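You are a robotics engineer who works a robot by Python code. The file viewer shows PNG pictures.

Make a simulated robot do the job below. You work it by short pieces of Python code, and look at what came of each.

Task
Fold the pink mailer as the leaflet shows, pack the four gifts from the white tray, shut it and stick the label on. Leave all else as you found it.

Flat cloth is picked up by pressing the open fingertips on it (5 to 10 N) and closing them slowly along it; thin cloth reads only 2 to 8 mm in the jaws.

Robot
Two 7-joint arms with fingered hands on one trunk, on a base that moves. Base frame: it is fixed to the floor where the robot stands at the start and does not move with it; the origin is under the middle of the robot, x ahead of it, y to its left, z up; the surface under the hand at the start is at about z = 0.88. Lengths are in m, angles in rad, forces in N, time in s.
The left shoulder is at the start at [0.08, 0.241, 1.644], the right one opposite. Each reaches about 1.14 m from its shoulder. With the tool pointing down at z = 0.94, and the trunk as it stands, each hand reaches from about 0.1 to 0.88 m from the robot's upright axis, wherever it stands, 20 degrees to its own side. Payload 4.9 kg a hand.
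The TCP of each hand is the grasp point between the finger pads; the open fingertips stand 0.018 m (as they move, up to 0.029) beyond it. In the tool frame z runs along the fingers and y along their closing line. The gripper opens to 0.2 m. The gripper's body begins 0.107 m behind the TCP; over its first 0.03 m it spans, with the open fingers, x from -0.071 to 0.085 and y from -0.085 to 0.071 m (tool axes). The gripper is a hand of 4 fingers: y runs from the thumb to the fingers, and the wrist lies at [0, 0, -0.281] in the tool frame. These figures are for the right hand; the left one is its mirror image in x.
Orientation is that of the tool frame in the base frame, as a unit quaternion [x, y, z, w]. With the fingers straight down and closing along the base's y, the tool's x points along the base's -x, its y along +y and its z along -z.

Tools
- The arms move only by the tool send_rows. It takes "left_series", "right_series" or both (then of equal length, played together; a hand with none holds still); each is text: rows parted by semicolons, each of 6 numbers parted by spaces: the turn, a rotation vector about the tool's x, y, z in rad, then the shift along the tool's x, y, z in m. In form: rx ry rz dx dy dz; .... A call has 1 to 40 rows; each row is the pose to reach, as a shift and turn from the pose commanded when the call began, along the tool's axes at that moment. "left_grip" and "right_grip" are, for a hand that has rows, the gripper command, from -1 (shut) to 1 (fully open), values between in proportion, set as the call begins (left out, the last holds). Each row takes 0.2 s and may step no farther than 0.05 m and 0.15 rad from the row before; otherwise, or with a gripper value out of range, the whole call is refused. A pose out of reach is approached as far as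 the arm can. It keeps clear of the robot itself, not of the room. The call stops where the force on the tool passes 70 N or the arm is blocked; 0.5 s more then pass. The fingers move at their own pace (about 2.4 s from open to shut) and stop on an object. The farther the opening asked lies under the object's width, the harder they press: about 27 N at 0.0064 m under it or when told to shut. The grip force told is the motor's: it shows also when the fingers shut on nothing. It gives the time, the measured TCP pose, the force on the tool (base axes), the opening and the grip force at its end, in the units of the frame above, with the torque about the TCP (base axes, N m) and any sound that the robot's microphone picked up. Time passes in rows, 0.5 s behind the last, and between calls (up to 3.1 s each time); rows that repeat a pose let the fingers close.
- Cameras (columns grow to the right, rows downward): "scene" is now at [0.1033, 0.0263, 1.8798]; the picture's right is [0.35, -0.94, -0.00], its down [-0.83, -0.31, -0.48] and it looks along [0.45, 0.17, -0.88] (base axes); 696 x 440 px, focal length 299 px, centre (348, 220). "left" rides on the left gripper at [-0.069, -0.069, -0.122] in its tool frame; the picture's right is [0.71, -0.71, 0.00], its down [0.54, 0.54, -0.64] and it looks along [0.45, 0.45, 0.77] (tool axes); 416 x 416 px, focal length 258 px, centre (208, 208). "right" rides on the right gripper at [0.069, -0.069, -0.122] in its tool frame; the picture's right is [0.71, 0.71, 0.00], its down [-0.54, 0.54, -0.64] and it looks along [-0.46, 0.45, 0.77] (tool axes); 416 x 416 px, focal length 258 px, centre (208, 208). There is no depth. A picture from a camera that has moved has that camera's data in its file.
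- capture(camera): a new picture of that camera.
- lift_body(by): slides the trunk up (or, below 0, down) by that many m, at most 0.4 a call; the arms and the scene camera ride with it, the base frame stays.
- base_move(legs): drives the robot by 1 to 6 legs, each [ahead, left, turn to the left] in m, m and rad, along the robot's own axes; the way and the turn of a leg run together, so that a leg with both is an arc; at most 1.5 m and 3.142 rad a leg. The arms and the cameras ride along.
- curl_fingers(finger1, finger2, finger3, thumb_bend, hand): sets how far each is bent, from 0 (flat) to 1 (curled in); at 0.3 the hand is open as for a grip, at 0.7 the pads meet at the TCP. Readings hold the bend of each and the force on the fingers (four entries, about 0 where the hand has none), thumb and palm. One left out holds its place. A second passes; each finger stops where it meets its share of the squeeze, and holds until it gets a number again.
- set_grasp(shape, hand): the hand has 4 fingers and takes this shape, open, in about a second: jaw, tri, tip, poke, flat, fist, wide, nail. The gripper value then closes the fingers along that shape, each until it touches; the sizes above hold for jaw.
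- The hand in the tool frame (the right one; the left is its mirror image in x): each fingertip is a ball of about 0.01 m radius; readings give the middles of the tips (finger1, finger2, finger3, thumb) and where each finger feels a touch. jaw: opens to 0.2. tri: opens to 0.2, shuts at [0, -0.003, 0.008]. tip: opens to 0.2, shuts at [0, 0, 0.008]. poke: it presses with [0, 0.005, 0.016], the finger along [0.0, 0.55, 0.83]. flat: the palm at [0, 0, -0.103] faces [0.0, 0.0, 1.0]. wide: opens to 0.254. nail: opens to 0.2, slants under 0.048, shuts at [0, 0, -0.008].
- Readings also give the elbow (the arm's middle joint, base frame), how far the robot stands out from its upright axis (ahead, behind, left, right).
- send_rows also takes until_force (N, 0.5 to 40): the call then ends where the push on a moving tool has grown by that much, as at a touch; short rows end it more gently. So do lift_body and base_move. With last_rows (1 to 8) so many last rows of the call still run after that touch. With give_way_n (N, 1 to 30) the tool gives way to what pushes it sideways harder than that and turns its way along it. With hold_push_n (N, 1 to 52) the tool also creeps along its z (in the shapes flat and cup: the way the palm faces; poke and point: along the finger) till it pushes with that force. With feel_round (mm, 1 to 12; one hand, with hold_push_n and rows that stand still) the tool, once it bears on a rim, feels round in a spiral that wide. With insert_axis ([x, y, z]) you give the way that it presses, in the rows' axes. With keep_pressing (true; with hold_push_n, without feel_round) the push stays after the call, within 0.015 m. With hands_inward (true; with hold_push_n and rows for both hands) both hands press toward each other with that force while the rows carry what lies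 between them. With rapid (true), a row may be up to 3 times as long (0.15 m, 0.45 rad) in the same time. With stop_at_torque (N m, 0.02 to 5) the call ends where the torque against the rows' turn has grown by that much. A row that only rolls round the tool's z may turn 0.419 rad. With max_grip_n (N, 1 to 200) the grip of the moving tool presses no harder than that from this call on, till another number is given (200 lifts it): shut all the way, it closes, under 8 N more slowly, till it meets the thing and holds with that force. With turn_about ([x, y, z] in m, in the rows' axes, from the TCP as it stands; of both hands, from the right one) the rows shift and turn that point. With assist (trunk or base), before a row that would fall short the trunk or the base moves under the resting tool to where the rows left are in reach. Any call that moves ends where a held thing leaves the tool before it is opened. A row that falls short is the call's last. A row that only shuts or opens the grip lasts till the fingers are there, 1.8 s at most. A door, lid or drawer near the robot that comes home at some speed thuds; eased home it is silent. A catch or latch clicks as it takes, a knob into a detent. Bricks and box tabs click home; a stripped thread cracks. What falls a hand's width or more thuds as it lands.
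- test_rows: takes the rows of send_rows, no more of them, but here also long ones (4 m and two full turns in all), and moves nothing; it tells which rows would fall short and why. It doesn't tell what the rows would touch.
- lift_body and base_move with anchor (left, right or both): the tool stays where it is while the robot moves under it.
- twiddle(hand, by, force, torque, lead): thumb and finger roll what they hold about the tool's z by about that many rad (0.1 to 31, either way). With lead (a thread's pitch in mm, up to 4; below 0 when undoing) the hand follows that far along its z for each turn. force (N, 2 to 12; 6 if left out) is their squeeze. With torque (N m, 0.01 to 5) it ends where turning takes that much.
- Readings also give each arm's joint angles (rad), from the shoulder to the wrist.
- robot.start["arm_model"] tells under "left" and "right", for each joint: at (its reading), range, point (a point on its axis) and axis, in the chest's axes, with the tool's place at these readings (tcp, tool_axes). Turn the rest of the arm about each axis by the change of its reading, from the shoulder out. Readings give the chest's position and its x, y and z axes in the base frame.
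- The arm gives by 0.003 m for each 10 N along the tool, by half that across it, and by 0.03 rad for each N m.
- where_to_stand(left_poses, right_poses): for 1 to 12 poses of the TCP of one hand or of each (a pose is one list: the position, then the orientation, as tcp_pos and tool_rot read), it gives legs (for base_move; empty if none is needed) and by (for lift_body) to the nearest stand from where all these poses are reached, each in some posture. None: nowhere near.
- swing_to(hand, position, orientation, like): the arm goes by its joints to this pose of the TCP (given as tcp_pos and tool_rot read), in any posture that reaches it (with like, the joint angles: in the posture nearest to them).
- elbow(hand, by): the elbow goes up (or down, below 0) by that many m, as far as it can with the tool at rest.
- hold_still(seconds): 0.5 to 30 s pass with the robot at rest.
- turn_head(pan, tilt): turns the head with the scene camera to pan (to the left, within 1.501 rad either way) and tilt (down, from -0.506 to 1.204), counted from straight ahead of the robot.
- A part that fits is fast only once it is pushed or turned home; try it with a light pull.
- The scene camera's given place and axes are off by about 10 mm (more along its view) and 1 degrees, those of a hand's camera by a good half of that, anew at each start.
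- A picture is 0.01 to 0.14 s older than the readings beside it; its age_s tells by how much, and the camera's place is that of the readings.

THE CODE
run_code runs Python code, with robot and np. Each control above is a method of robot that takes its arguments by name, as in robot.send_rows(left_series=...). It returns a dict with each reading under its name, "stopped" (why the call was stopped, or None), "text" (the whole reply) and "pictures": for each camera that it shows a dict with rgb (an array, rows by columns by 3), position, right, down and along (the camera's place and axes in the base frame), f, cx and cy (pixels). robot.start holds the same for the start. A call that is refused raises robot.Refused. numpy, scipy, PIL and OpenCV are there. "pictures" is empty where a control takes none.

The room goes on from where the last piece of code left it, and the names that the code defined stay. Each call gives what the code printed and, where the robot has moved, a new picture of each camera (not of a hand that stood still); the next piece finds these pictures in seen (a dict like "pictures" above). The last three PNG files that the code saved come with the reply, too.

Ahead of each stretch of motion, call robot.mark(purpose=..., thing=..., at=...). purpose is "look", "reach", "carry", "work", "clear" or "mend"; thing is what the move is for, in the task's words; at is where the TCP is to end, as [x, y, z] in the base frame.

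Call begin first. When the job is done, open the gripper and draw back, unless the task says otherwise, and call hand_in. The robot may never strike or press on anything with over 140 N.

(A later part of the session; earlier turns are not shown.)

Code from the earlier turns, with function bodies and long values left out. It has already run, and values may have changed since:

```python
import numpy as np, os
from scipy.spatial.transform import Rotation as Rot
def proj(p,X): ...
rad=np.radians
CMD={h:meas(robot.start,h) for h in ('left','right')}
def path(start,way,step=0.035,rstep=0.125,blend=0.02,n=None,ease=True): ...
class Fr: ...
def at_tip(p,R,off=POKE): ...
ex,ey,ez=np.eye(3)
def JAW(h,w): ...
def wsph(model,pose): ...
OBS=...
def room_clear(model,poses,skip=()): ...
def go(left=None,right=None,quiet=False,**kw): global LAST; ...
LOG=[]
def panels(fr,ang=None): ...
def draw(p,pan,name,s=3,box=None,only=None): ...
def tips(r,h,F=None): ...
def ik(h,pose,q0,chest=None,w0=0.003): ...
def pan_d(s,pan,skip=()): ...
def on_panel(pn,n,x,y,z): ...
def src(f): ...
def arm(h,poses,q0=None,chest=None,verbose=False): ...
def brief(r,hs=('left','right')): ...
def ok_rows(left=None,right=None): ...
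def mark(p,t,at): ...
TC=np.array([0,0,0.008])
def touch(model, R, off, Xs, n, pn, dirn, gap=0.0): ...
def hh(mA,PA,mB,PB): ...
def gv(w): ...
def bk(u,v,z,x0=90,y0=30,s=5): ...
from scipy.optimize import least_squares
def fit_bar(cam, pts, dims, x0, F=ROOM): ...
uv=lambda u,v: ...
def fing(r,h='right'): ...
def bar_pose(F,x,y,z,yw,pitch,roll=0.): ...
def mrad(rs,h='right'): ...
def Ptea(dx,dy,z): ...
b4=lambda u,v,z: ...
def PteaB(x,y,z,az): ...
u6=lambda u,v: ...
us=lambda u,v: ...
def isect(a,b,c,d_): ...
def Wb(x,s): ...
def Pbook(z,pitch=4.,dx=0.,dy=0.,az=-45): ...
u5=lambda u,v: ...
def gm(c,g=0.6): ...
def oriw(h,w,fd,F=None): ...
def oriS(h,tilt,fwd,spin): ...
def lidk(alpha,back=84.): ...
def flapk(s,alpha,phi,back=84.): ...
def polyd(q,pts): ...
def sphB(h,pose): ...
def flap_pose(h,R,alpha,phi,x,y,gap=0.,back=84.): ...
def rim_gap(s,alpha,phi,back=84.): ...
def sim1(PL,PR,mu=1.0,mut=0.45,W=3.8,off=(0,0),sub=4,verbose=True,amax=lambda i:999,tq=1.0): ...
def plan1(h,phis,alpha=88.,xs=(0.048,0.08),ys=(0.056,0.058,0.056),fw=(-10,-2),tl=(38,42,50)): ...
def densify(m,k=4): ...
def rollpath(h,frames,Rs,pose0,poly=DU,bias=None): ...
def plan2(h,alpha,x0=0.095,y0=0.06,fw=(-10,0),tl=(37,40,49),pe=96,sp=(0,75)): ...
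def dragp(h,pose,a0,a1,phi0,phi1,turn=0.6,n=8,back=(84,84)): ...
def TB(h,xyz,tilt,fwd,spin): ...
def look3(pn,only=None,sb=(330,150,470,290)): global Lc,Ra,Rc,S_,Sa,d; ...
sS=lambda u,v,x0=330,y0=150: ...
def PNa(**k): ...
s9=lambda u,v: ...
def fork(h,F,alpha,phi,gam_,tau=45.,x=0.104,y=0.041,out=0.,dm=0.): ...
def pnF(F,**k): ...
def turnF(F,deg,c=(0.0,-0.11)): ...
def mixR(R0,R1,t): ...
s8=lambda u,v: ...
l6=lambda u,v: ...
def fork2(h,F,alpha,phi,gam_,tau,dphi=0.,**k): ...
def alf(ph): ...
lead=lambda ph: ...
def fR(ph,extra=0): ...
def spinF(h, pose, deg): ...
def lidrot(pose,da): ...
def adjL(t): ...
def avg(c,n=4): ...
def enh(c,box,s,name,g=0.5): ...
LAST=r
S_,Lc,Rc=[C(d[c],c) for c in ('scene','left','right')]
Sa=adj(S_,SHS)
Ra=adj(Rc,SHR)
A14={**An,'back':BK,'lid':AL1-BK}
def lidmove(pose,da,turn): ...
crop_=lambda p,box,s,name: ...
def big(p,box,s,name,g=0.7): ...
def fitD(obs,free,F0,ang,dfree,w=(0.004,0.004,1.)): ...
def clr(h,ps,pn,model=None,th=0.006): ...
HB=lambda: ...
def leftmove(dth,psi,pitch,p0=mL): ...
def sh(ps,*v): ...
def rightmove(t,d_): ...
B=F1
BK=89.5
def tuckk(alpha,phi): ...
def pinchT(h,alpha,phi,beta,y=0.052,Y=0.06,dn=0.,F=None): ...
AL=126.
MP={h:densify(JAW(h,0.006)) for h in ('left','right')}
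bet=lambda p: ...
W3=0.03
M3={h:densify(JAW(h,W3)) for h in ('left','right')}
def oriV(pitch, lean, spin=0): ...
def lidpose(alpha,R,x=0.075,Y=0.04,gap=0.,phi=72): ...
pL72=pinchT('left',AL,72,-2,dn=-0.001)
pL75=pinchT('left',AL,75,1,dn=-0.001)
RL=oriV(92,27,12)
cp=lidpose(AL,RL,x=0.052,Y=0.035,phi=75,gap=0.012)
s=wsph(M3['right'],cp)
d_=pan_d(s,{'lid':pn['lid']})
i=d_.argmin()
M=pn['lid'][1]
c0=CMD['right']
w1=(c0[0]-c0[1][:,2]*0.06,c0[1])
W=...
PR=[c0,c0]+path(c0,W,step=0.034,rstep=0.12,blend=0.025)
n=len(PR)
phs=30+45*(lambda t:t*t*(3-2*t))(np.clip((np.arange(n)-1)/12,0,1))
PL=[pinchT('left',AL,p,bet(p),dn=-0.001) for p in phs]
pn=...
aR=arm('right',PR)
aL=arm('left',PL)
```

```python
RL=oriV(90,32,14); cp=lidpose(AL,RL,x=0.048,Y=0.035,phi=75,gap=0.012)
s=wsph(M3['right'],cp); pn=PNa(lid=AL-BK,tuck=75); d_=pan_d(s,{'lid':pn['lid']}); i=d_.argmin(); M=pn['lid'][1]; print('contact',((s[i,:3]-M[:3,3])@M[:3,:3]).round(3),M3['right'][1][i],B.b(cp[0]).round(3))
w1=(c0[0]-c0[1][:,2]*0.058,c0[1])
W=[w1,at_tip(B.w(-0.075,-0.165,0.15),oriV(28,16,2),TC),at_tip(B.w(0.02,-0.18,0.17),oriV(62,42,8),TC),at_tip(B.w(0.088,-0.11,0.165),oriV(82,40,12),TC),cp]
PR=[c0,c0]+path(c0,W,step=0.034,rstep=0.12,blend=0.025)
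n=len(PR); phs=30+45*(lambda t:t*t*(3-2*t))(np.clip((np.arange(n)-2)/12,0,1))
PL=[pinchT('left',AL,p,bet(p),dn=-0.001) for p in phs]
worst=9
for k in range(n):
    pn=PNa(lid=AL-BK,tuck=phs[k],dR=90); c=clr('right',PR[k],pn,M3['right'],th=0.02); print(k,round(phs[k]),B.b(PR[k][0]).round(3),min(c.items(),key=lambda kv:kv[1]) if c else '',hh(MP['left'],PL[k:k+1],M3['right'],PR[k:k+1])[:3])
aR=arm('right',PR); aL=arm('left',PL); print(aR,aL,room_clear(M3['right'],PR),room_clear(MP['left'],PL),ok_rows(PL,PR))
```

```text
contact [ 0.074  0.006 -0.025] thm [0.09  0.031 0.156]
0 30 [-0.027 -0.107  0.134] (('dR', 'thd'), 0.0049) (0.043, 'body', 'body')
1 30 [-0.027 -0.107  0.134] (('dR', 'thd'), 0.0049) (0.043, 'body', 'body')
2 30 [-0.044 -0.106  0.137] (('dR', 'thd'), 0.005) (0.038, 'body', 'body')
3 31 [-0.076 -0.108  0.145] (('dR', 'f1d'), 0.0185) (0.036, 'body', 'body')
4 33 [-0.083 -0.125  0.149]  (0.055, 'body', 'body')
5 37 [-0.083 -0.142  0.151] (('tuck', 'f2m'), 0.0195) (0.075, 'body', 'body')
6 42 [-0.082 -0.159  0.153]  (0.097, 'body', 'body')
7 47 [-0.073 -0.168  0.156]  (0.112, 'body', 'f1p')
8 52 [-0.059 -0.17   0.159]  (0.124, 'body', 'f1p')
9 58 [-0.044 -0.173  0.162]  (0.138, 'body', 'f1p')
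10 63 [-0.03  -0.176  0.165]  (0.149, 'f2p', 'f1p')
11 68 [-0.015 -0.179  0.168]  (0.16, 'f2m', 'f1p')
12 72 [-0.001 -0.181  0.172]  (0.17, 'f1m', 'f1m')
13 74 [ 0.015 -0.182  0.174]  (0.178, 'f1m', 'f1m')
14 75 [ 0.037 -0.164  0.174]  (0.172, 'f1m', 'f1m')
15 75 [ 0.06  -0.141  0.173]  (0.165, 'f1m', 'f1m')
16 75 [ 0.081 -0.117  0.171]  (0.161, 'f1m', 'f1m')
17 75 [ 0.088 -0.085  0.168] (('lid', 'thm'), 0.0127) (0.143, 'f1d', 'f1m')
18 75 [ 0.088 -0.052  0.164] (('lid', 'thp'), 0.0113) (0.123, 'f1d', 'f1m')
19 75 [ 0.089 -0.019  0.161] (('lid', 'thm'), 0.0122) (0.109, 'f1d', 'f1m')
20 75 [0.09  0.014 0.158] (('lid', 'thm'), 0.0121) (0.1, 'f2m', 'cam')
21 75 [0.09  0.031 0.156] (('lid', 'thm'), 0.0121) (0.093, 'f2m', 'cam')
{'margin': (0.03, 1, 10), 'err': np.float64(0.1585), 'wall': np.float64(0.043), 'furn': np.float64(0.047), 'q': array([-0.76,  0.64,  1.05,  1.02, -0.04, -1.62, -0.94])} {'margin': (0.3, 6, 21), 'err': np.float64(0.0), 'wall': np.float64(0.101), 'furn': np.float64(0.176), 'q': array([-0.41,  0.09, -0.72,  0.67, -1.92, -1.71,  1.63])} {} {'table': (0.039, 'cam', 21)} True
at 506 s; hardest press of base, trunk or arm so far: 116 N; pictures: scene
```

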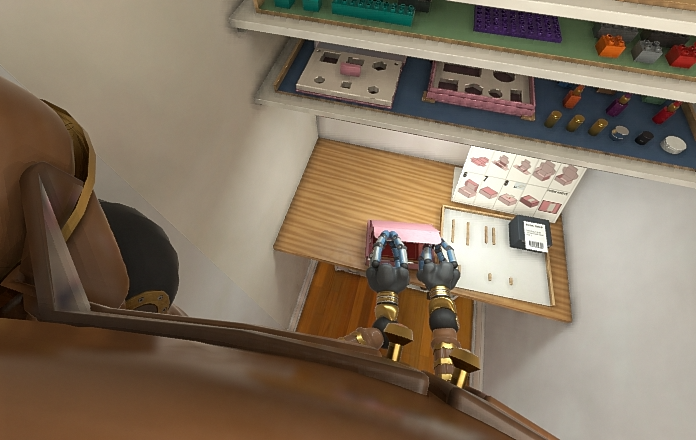

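```python
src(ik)
W=[w1,at_tip(B.w(-0.075,-0.165,0.152),oriV(32,6,2),TC),at_tip(B.w(0.02,-0.185,0.17),oriV(66,20,7),TC),at_tip(B.w(0.092,-0.11,0.16),oriV(85,29,12),TC),cp]
PR=[c0,c0]+path(c0,W,step=0.034,rstep=0.12,blend=0.025)
print(arm('right',PR,verbose=True),room_clear(M3['right'],PR))
```

```text
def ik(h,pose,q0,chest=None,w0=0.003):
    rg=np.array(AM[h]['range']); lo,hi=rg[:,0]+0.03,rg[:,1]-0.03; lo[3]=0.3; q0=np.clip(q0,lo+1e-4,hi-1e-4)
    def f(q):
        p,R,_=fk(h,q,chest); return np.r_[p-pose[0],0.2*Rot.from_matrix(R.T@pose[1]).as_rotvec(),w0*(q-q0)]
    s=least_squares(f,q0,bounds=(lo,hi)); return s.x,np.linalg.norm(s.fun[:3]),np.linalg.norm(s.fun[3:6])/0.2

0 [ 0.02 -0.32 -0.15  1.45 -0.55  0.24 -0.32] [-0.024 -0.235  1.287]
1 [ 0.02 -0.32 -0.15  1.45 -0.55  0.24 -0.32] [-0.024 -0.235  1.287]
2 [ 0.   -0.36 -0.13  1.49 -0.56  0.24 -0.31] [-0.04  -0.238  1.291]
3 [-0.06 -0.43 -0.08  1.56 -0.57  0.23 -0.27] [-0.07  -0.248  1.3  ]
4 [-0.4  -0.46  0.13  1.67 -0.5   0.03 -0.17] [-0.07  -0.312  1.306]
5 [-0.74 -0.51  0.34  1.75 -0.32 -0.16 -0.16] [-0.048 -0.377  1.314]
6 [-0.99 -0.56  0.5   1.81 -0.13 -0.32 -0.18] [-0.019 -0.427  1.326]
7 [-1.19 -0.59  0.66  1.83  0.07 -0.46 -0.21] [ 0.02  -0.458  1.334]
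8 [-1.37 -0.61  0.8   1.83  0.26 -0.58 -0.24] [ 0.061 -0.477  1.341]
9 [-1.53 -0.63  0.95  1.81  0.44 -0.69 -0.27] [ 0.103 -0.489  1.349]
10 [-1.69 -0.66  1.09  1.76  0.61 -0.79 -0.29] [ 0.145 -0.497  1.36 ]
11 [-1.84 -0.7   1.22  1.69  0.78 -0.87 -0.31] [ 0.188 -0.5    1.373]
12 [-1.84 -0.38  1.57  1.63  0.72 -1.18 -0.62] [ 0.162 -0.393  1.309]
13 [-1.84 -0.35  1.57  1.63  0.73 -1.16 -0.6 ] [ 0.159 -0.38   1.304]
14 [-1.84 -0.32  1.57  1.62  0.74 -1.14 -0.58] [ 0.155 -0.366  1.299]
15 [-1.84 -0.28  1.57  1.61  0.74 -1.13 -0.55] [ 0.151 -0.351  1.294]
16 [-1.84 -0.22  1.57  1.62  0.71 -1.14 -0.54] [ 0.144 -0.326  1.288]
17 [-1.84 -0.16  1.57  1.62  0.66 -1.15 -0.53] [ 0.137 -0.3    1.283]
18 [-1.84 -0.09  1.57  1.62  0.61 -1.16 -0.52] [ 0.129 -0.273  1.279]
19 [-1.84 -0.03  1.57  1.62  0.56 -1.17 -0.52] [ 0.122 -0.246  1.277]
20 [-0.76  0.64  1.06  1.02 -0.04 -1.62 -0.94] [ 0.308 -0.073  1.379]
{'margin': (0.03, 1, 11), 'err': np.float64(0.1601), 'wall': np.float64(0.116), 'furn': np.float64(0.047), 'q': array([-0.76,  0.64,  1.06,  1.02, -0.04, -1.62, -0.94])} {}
at 506 s; hardest press of base, trunk or arm so far: 116 N; pictures: none, as the robot has not moved
```

```python
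n=len(PR); phs=30+45*(lambda t:t*t*(3-2*t))(np.clip((np.arange(n)-2)/11,0,1))
PL=[pinchT('left',AL,p,bet(p),dn=-0.001) for p in phs]
cs=[clr('right',PR[k],PNa(lid=AL-BK,tuck=phs[k],dR=90),M3['right'],th=0.02) for k in range(n)]
print([min(c.values()) if c else None for c in cs],hh(MP['left'],PL,M3['right'],PR),n)
assert all(v>0.004 for c in cs for v in c.values()) and ok_rows(PL,PR)
mark('work','tuck flap of the pink mailer',PL[-1][0])
r=go(PL[:14],PR[:14],quiet=True,right_grip=gv(W3)); brief(r); print(r['left_moment'],r.get('left_touch')); LOG.append(r)
look3(PNa(lid=AL-BK,dR=88,dL=88,tuck=75),None)
```

```text
[0.0049, 0.0049, 0.005, 0.0181, None, 0.0154, None, None, None, None, None, None, None, 0.0152, None, None, 0.0169, 0.0155, 0.0141, 0.0127, 0.0121] (0.035, 'body', 'body', 3) 21
t 513.1 stopped None
  left [0.5084, 0.0404, 1.0618] F [-1.7, -1.1, 2.3] ff [14.8, 19.8, 21.9, 0.0, 9.3, 0.0] w 0.0114 q [-0.387, 0.082, -0.737, 0.689, -1.932, -1.712, 1.62] elb [0.1345, 0.1873, 1.2811]
  right [0.6764, -0.1423, 1.053] F [-0.4, 0.3, -0.2] ff [0.1, 0.0, 0.1, 0.0, 0.0, 0.0] w 0.0301 q [-0.56, 0.251, 0.761, 1.492, 0.318, -1.567, -1.035] elb [0.2116, -0.192, 1.296]
[0.05, 0.09, -0.02] [[-0.0085, 0.0029, 0.0092], [-0.0006, 0.0046, 0.0075], [0.0047, -0.0018, 0.0077], [0.0035, -0.0095, 0.0075]]
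at 513 s; hardest press of base, trunk or arm so far: 116 N; pictures: scene, right, left, s.png, r.png, l.png
```

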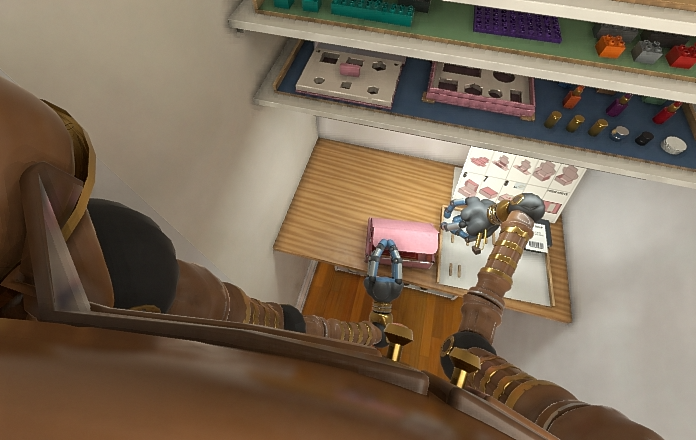

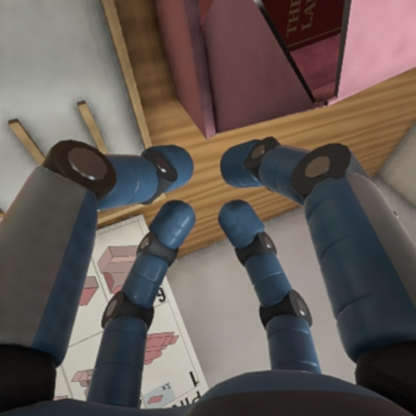

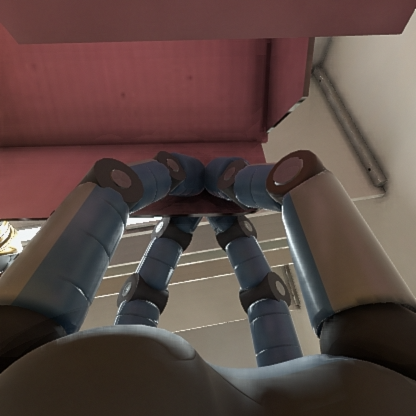

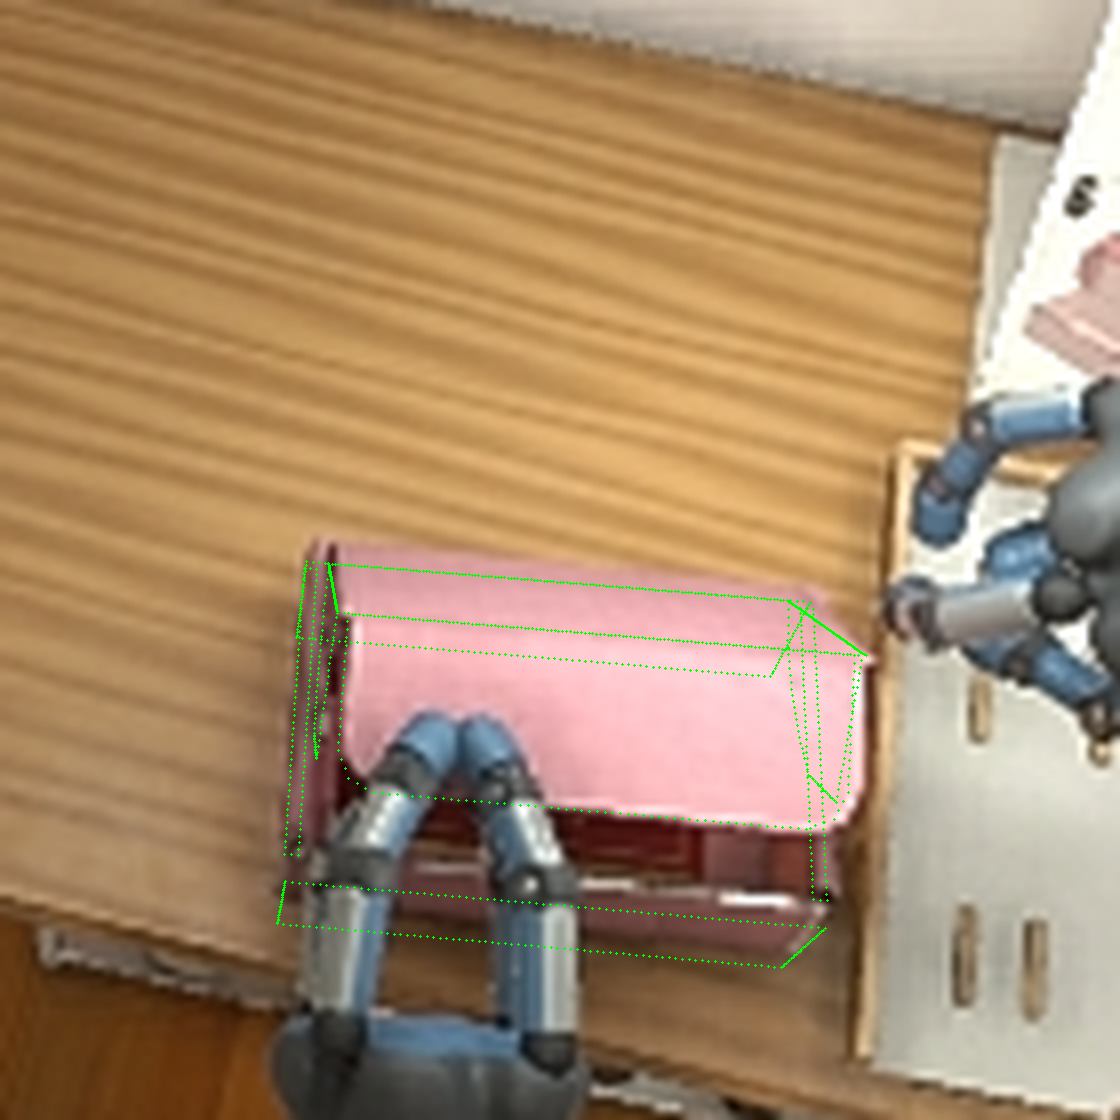

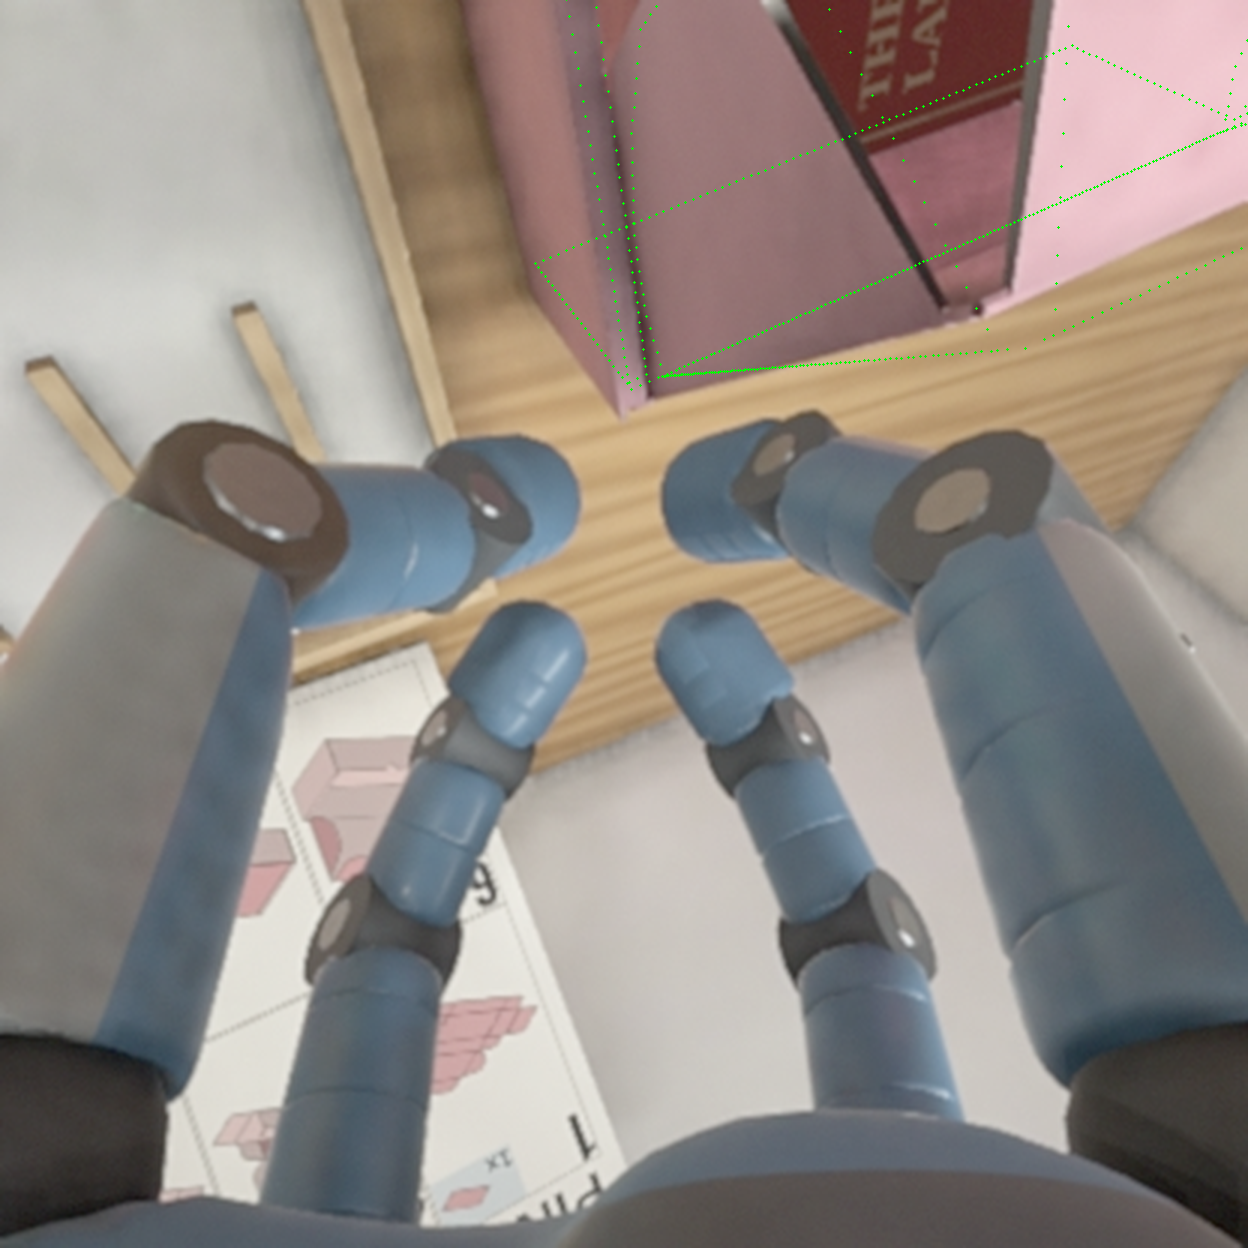

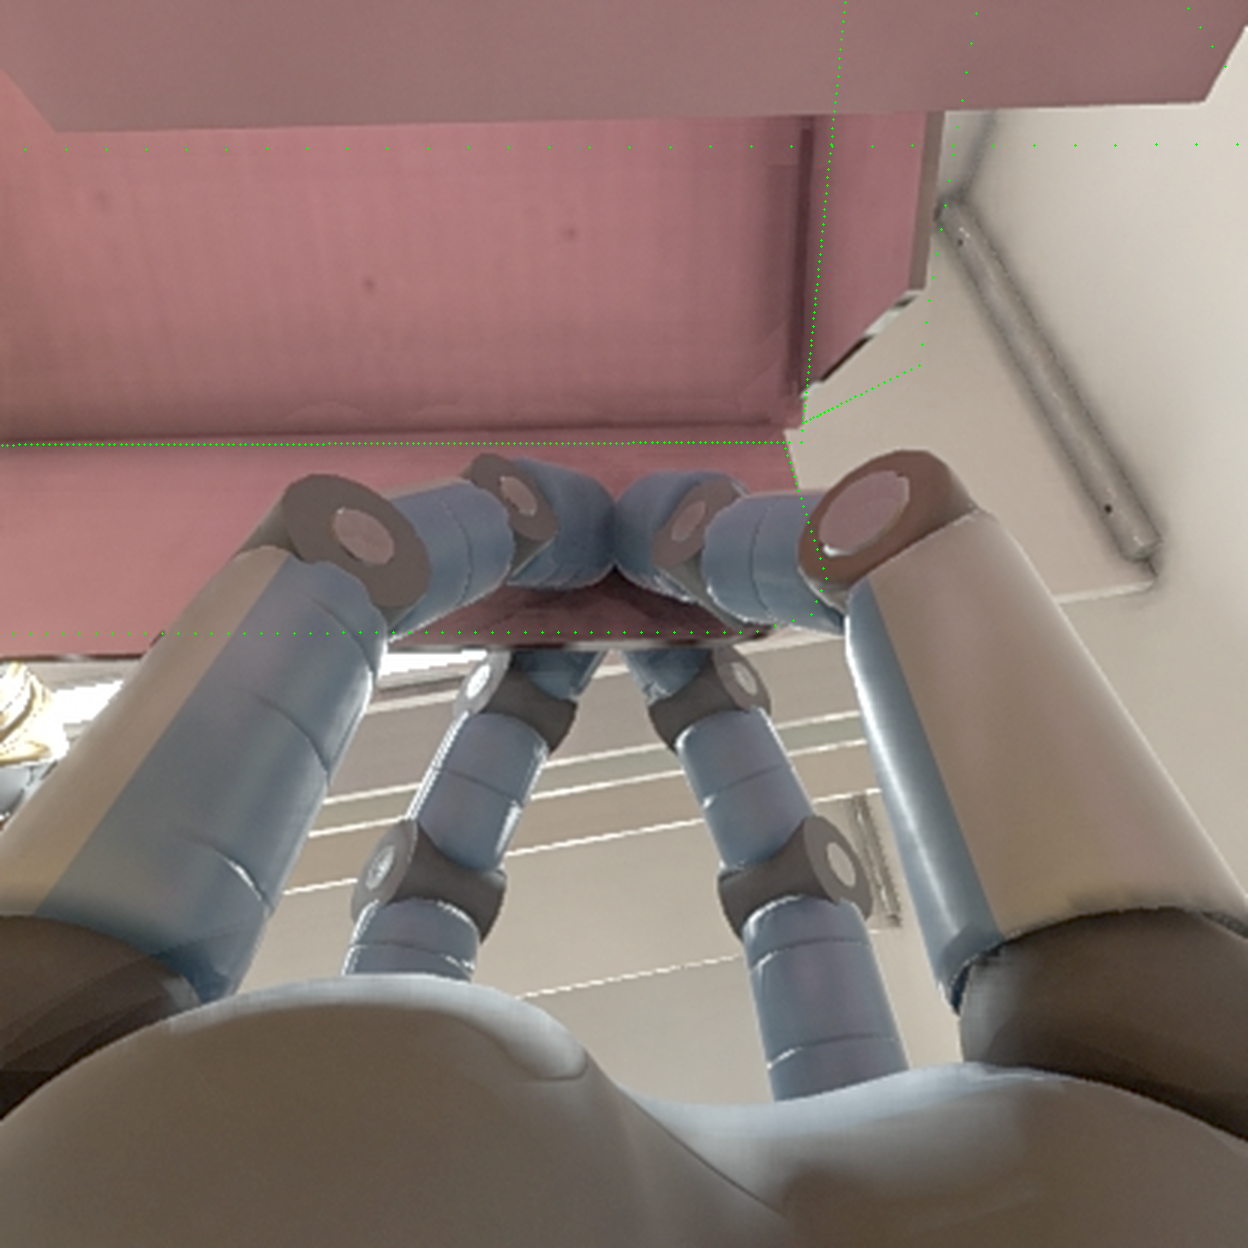

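```python
def o3(p,u,v,n,xy): return (p,u/3,v/3,n,xy)
def o8(u,v,n,xy): return (Sa,*s8(u,v),n,xy)
obs=[o3(Ra,620,418,'sR',(0.0755,-0.081)),o3(Ra,655,398,'lid',(0,-0.1075)),o3(Ra,945,308,'dR',(0.144,0)),o3(Ra,1012,290,'tuck',(0,-0.103)),o3(Ra,772,8,'dR',(0.120,-0.068)),o3(Ra,530,293,'base',(0.0755,-0.119)),
o3(Lc,800,425,'lid',(0.149,0.1075)),o3(Lc,787,430,'tuck',(0,0.103)),o3(Lc,920,290,'dL',(0.120,0.068)),o3(Lc,1205,102,'front',(-0.08,0.118)),o3(Lc,720,650,'tuck',(0.072,0.080)),
o8(315,540,'sL',(0.0755,0.081)),o8(830,903,'front',(-0.08,-0.118)),o8(790,953,'front',(0,-0.118)),o8(828,830,'tuck',(0.072,-0.087)),o8(878,660,'lid',(0.149,-0.1075))]
A14.update(lid=AL-BK,dR=87,dL=87,tuck=68)
F1,A1,Dn=fitD(obs,['lid','tuck','dL','dR','front','back'],B,A14,[],w=(0.02,0.01,3.))
pn=panels(F1,A1); on=('front','back','lid','rR','rL','dL','dR','tuck'); draw(Sa,pn,'s.png',s=8,box=(330,150,470,290),only=on); draw(gm(Ra),pn,'r.png',s=3,only=on); draw(gm(Lc),pn,'l.png',s=3,only=on)
M=pn['tuck'][1]; print(((tips(LAST,'left')-M[:3,3])@M[:3,:3]).round(4))
```

```text
shift [ 0.0091 -0.0025  0.4088] {'lid': np.float64(42.8), 'tuck': np.float64(60.9), 'dL': np.float64(87.1), 'dR': np.float64(93.4), 'front': np.float64(81.7), 'back': np.float64(87.4)} {} 
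res [ 1.5  0.2  0.9  2.1 -0.2  4.1 -1.6  4.1 -3.1 -8.9  0.8 -0.3 -0.6 -1.2 -1.3 -1.8  0.  -0.5  5.  -0.3 -1.8 -0.3 -0.8  1.   0.3  1.6  6.4 -6.1 -1.5 -0.8 -1.5 -0.7]
[[ 0.0527  0.0554  0.0103]
 [ 0.0545  0.0567 -0.0079]
 [ 0.0546  0.0715 -0.0071]
 [ 0.053   0.0737  0.0094]]
at 513 s; hardest press of base, trunk or arm so far: 116 N; pictures: s.png, r.png, l.png
```

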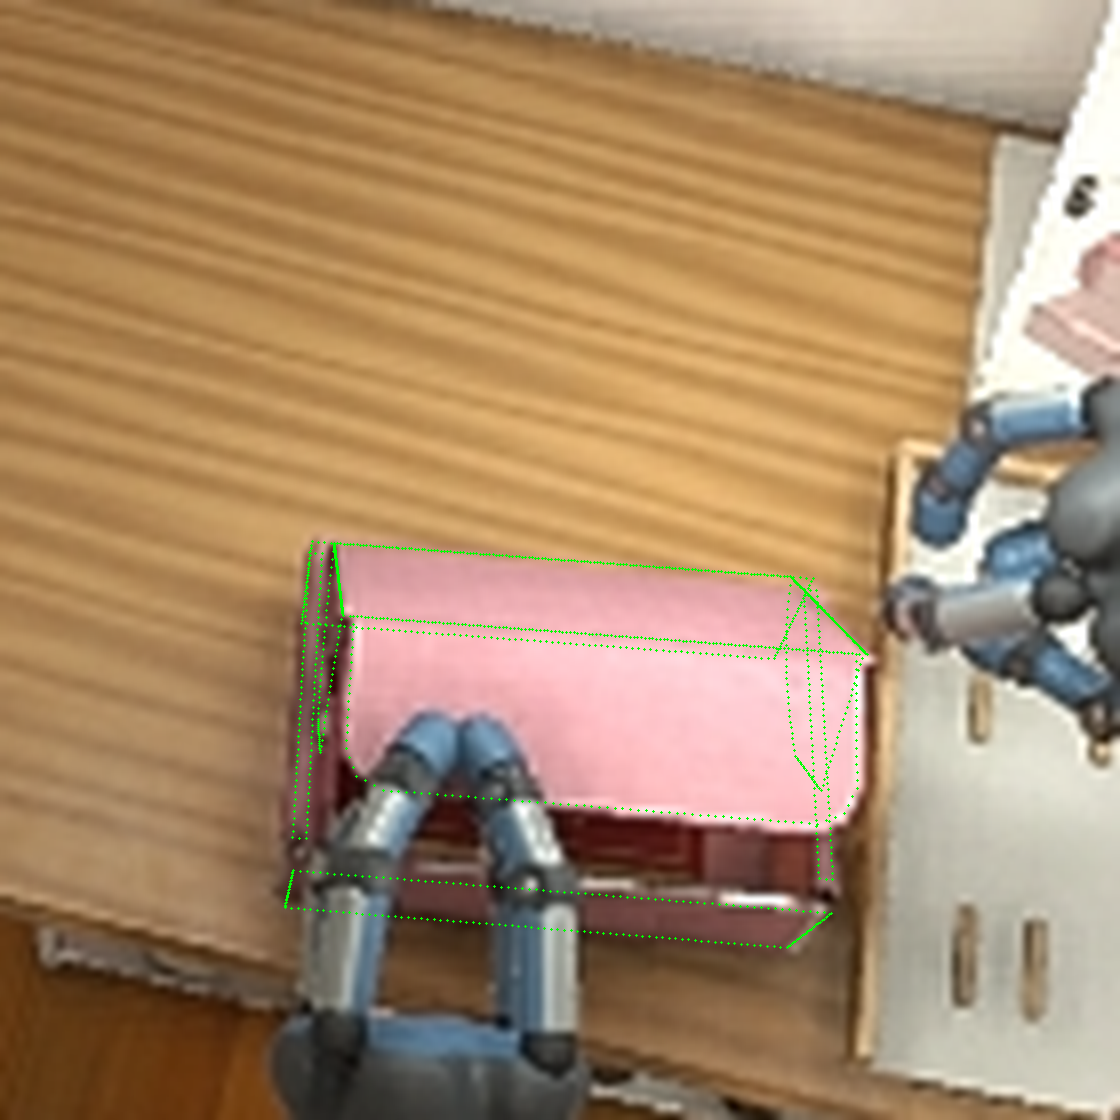

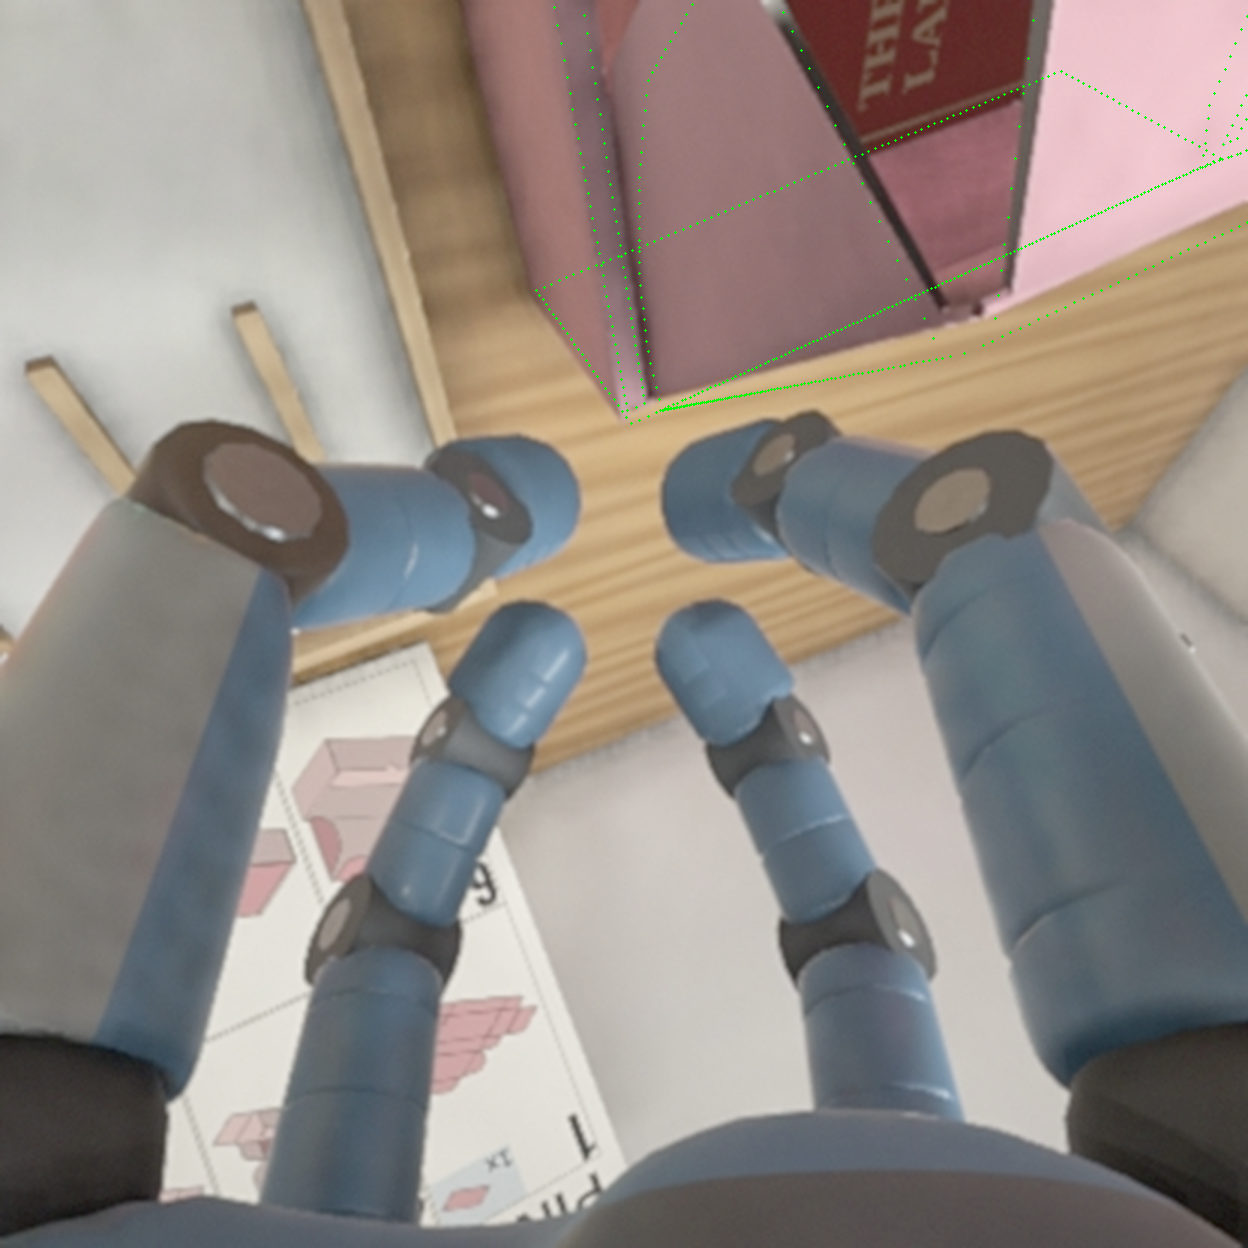

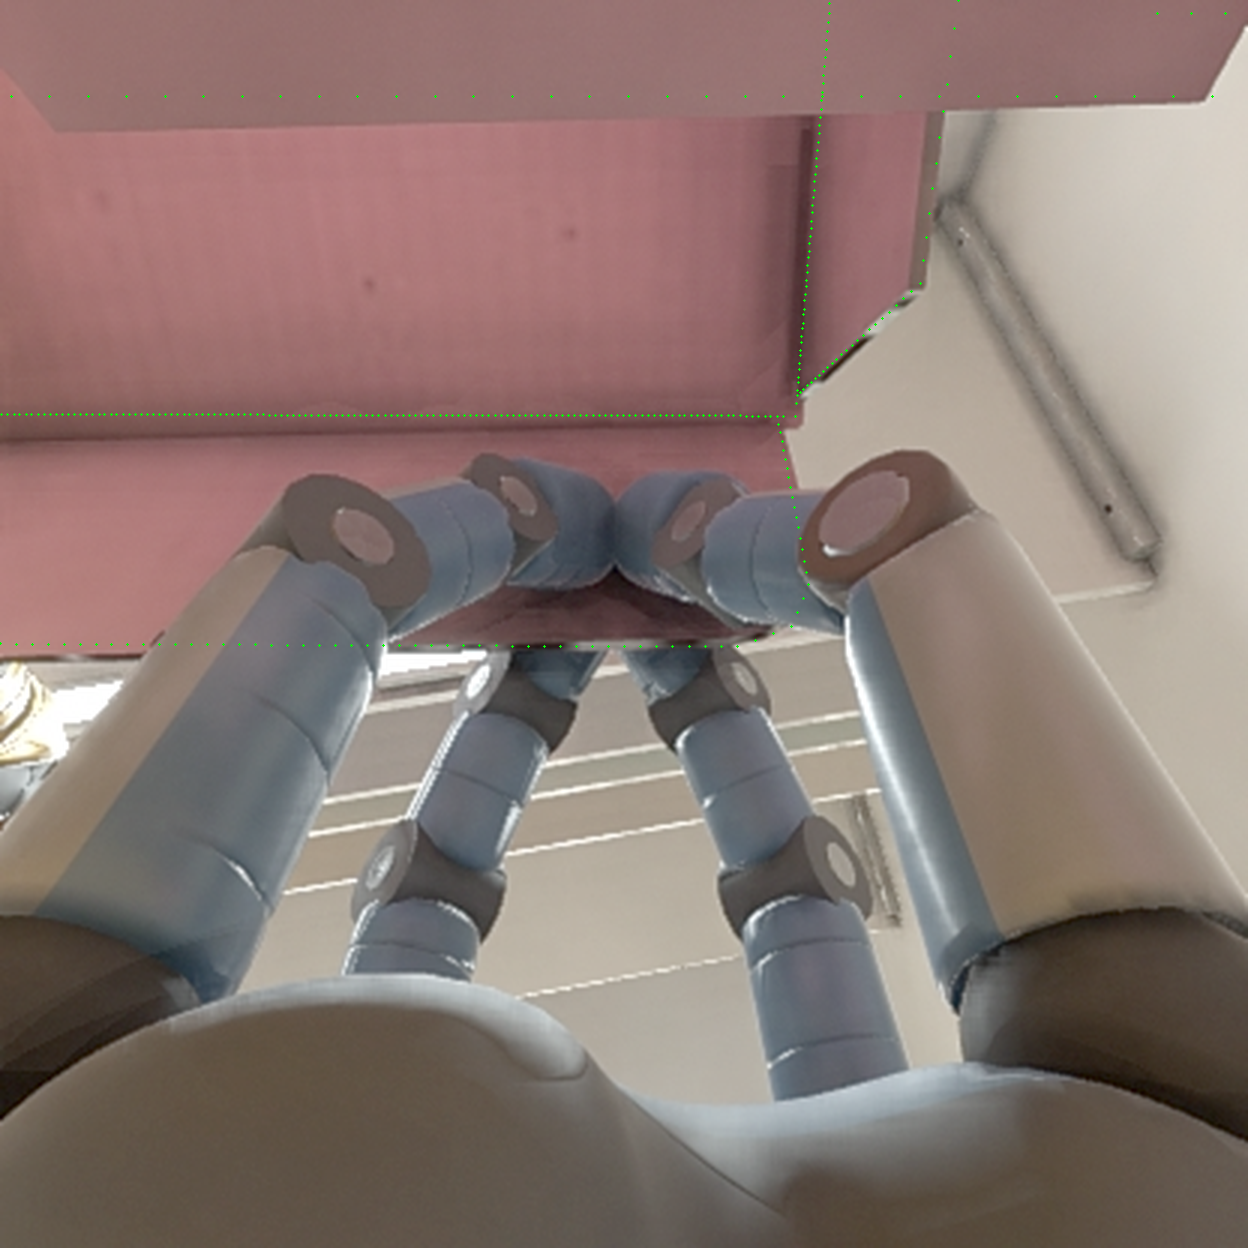

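```python
def fitL(obs,lines,free,F0,ang,extra=None,w=(0.02,0.01,3.),tilt=False,wa=8):
    def build(x):
        A=dict(ang); A.update(zip(free,x[5:])); F=Fr(F0.w(x[0],x[1],0),F0.deg+x[2])
        if tilt: F.R=F.R@Rot.from_rotvec([rad(x[3]),rad(x[4]),0]).as_matrix(); F.c=F.c+ez*(abs(rad(x[3]))*0.119+abs(rad(x[4]))*0.0755)
        return F,A
    def res(x):
        F,A=build(x); pn=panels(F,A); out=[]
        for p,u,v,n,xy in obs:
            X=on_panel(pn,n,xy[0],xy[1],0); dist=np.linalg.norm(X-p['position']); out+=list((proj(p,X)-[u,v])*dist/p['f']/(0.003 if p['cx']>300 else 0.002))
        for p,u,v,n,(a,b) in lines:
            Xa,Xb=on_panel(pn,n,*a,0),on_panel(pn,n,*b,0); d_=p['along']+p['right']*(u-p['cx'])/p['f']+p['down']*(v-p['cy'])/p['f']; m=np.cross(d_,Xb-Xa); m/=np.linalg.norm(m)
            out.append(m@(Xa-p['position'])/(0.003 if p['cx']>300 else 0.002))
        if extra: out+=list(extra(pn))
        return np.r_[out,x[:3]/np.array(w),x[3:5]/1.0,(x[5:]-x0[5:])/wa]
    x0=np.r_[np.zeros(5),[ang[k] for k in free]]
    s=least_squares(res,x0,x_scale=np.r_[0.002,0.002,0.5,0.5,0.5,np.ones(len(free))*2],loss='soft_l1'); F,A=build(s.x)
    print('shift',s.x[:5].round(4),{k:round(float(A[k]),1) for k in free},'\nres',s.fun[:-5-len(free)].round(1)); return F,A
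FT=((-0.0805,-0.1),(-0.0805,0.1)); CR=((0,-0.1),(0,0.1)); TT=((0.072,-0.08),(0.072,0.08))
obs2=[o for i,o in enumerate(obs) if i not in (10,13,14)]
lines=[o3(Lc,100,131,'front',FT),o3(Lc,900,113,'front',FT),o3(Lc,20,445,'tuck',CR),o3(Lc,720,648,'tuck',TT),o3(Lc,30,657,'tuck',TT),o8(420,865,'front',FT),o8(750,900,'front',FT),o8(600,808,'tuck',TT),o8(810,830,'tuck',TT),o3(Ra,1240,203,'tuck',CR),o3(Ra,1040,20,'tuck',((0,-0.103),(0.05,-0.103)))]
tl=tips(LAST,'left')
def ex_(pn):
    M=pn['tuck'][1]; q=(tl-M[:3,3])@M[:3,:3]; return [q[:,2].mean()/0.001,(q[:,0].mean()-0.052)/0.002]
for tl_ in (False,True):
    F1,A1=fitL(obs2,lines,['lid','tuck','dL','dR','front','back'],B,{**A14,'lid':41,'tuck':63,'dR':88},ex_,tilt=tl_)
pn=panels(F1,A1); draw(Sa,pn,'s.png',s=8,box=(330,150,470,290),only=on); draw(gm(Ra),pn,'r.png',s=3,only=on); draw(gm(Lc),pn,'l.png',s=3,only=on)
```

```text
shift [ 0.0095 -0.003  -0.1884  0.     -0.    ] {'lid': 39.9, 'tuck': 63.0, 'dL': 87.4, 'dR': 96.9, 'front': 84.2, 'back': 90.3} 
res [  0.8   0.2   0.1   0.5   0.2   1.9  -0.9   1.9  -0.4 -13.7   0.1  -0.5  -0.7  -0.1  -1.3  -0.8   0.    0.5   4.1  -2.6  -0.4   0.6   0.1   0.7  -1.3   0.7  -2.   -1.5
  -2.    0.3  -0.2  -0.8   0.   -1.1  -0.6   0.2  -0.3   0.1  -0.5]
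shift [ 0.0086 -0.0036 -0.4679 -0.2526  1.4732] {'lid': 40.6, 'tuck': 63.1, 'dL': 87.6, 'dR': 96.3, 'front': 83.9, 'back': 91.1} 
res [  0.8   0.8  -0.    0.7   0.8   1.7  -0.3   1.7  -0.4 -14.1  -0.4  -0.7  -0.5  -0.3  -1.1  -0.9   0.    0.3   1.8  -0.   -0.1   0.1   0.5   0.   -1.3   0.8  -0.3  -0.
  -1.5   0.2   0.1   0.    0.7  -1.1  -0.7   0.2   0.1  -0.   -0.4]
at 513 s; hardest press of base, trunk or arm so far: 116 N; pictures: s.png, r.png, l.png
```

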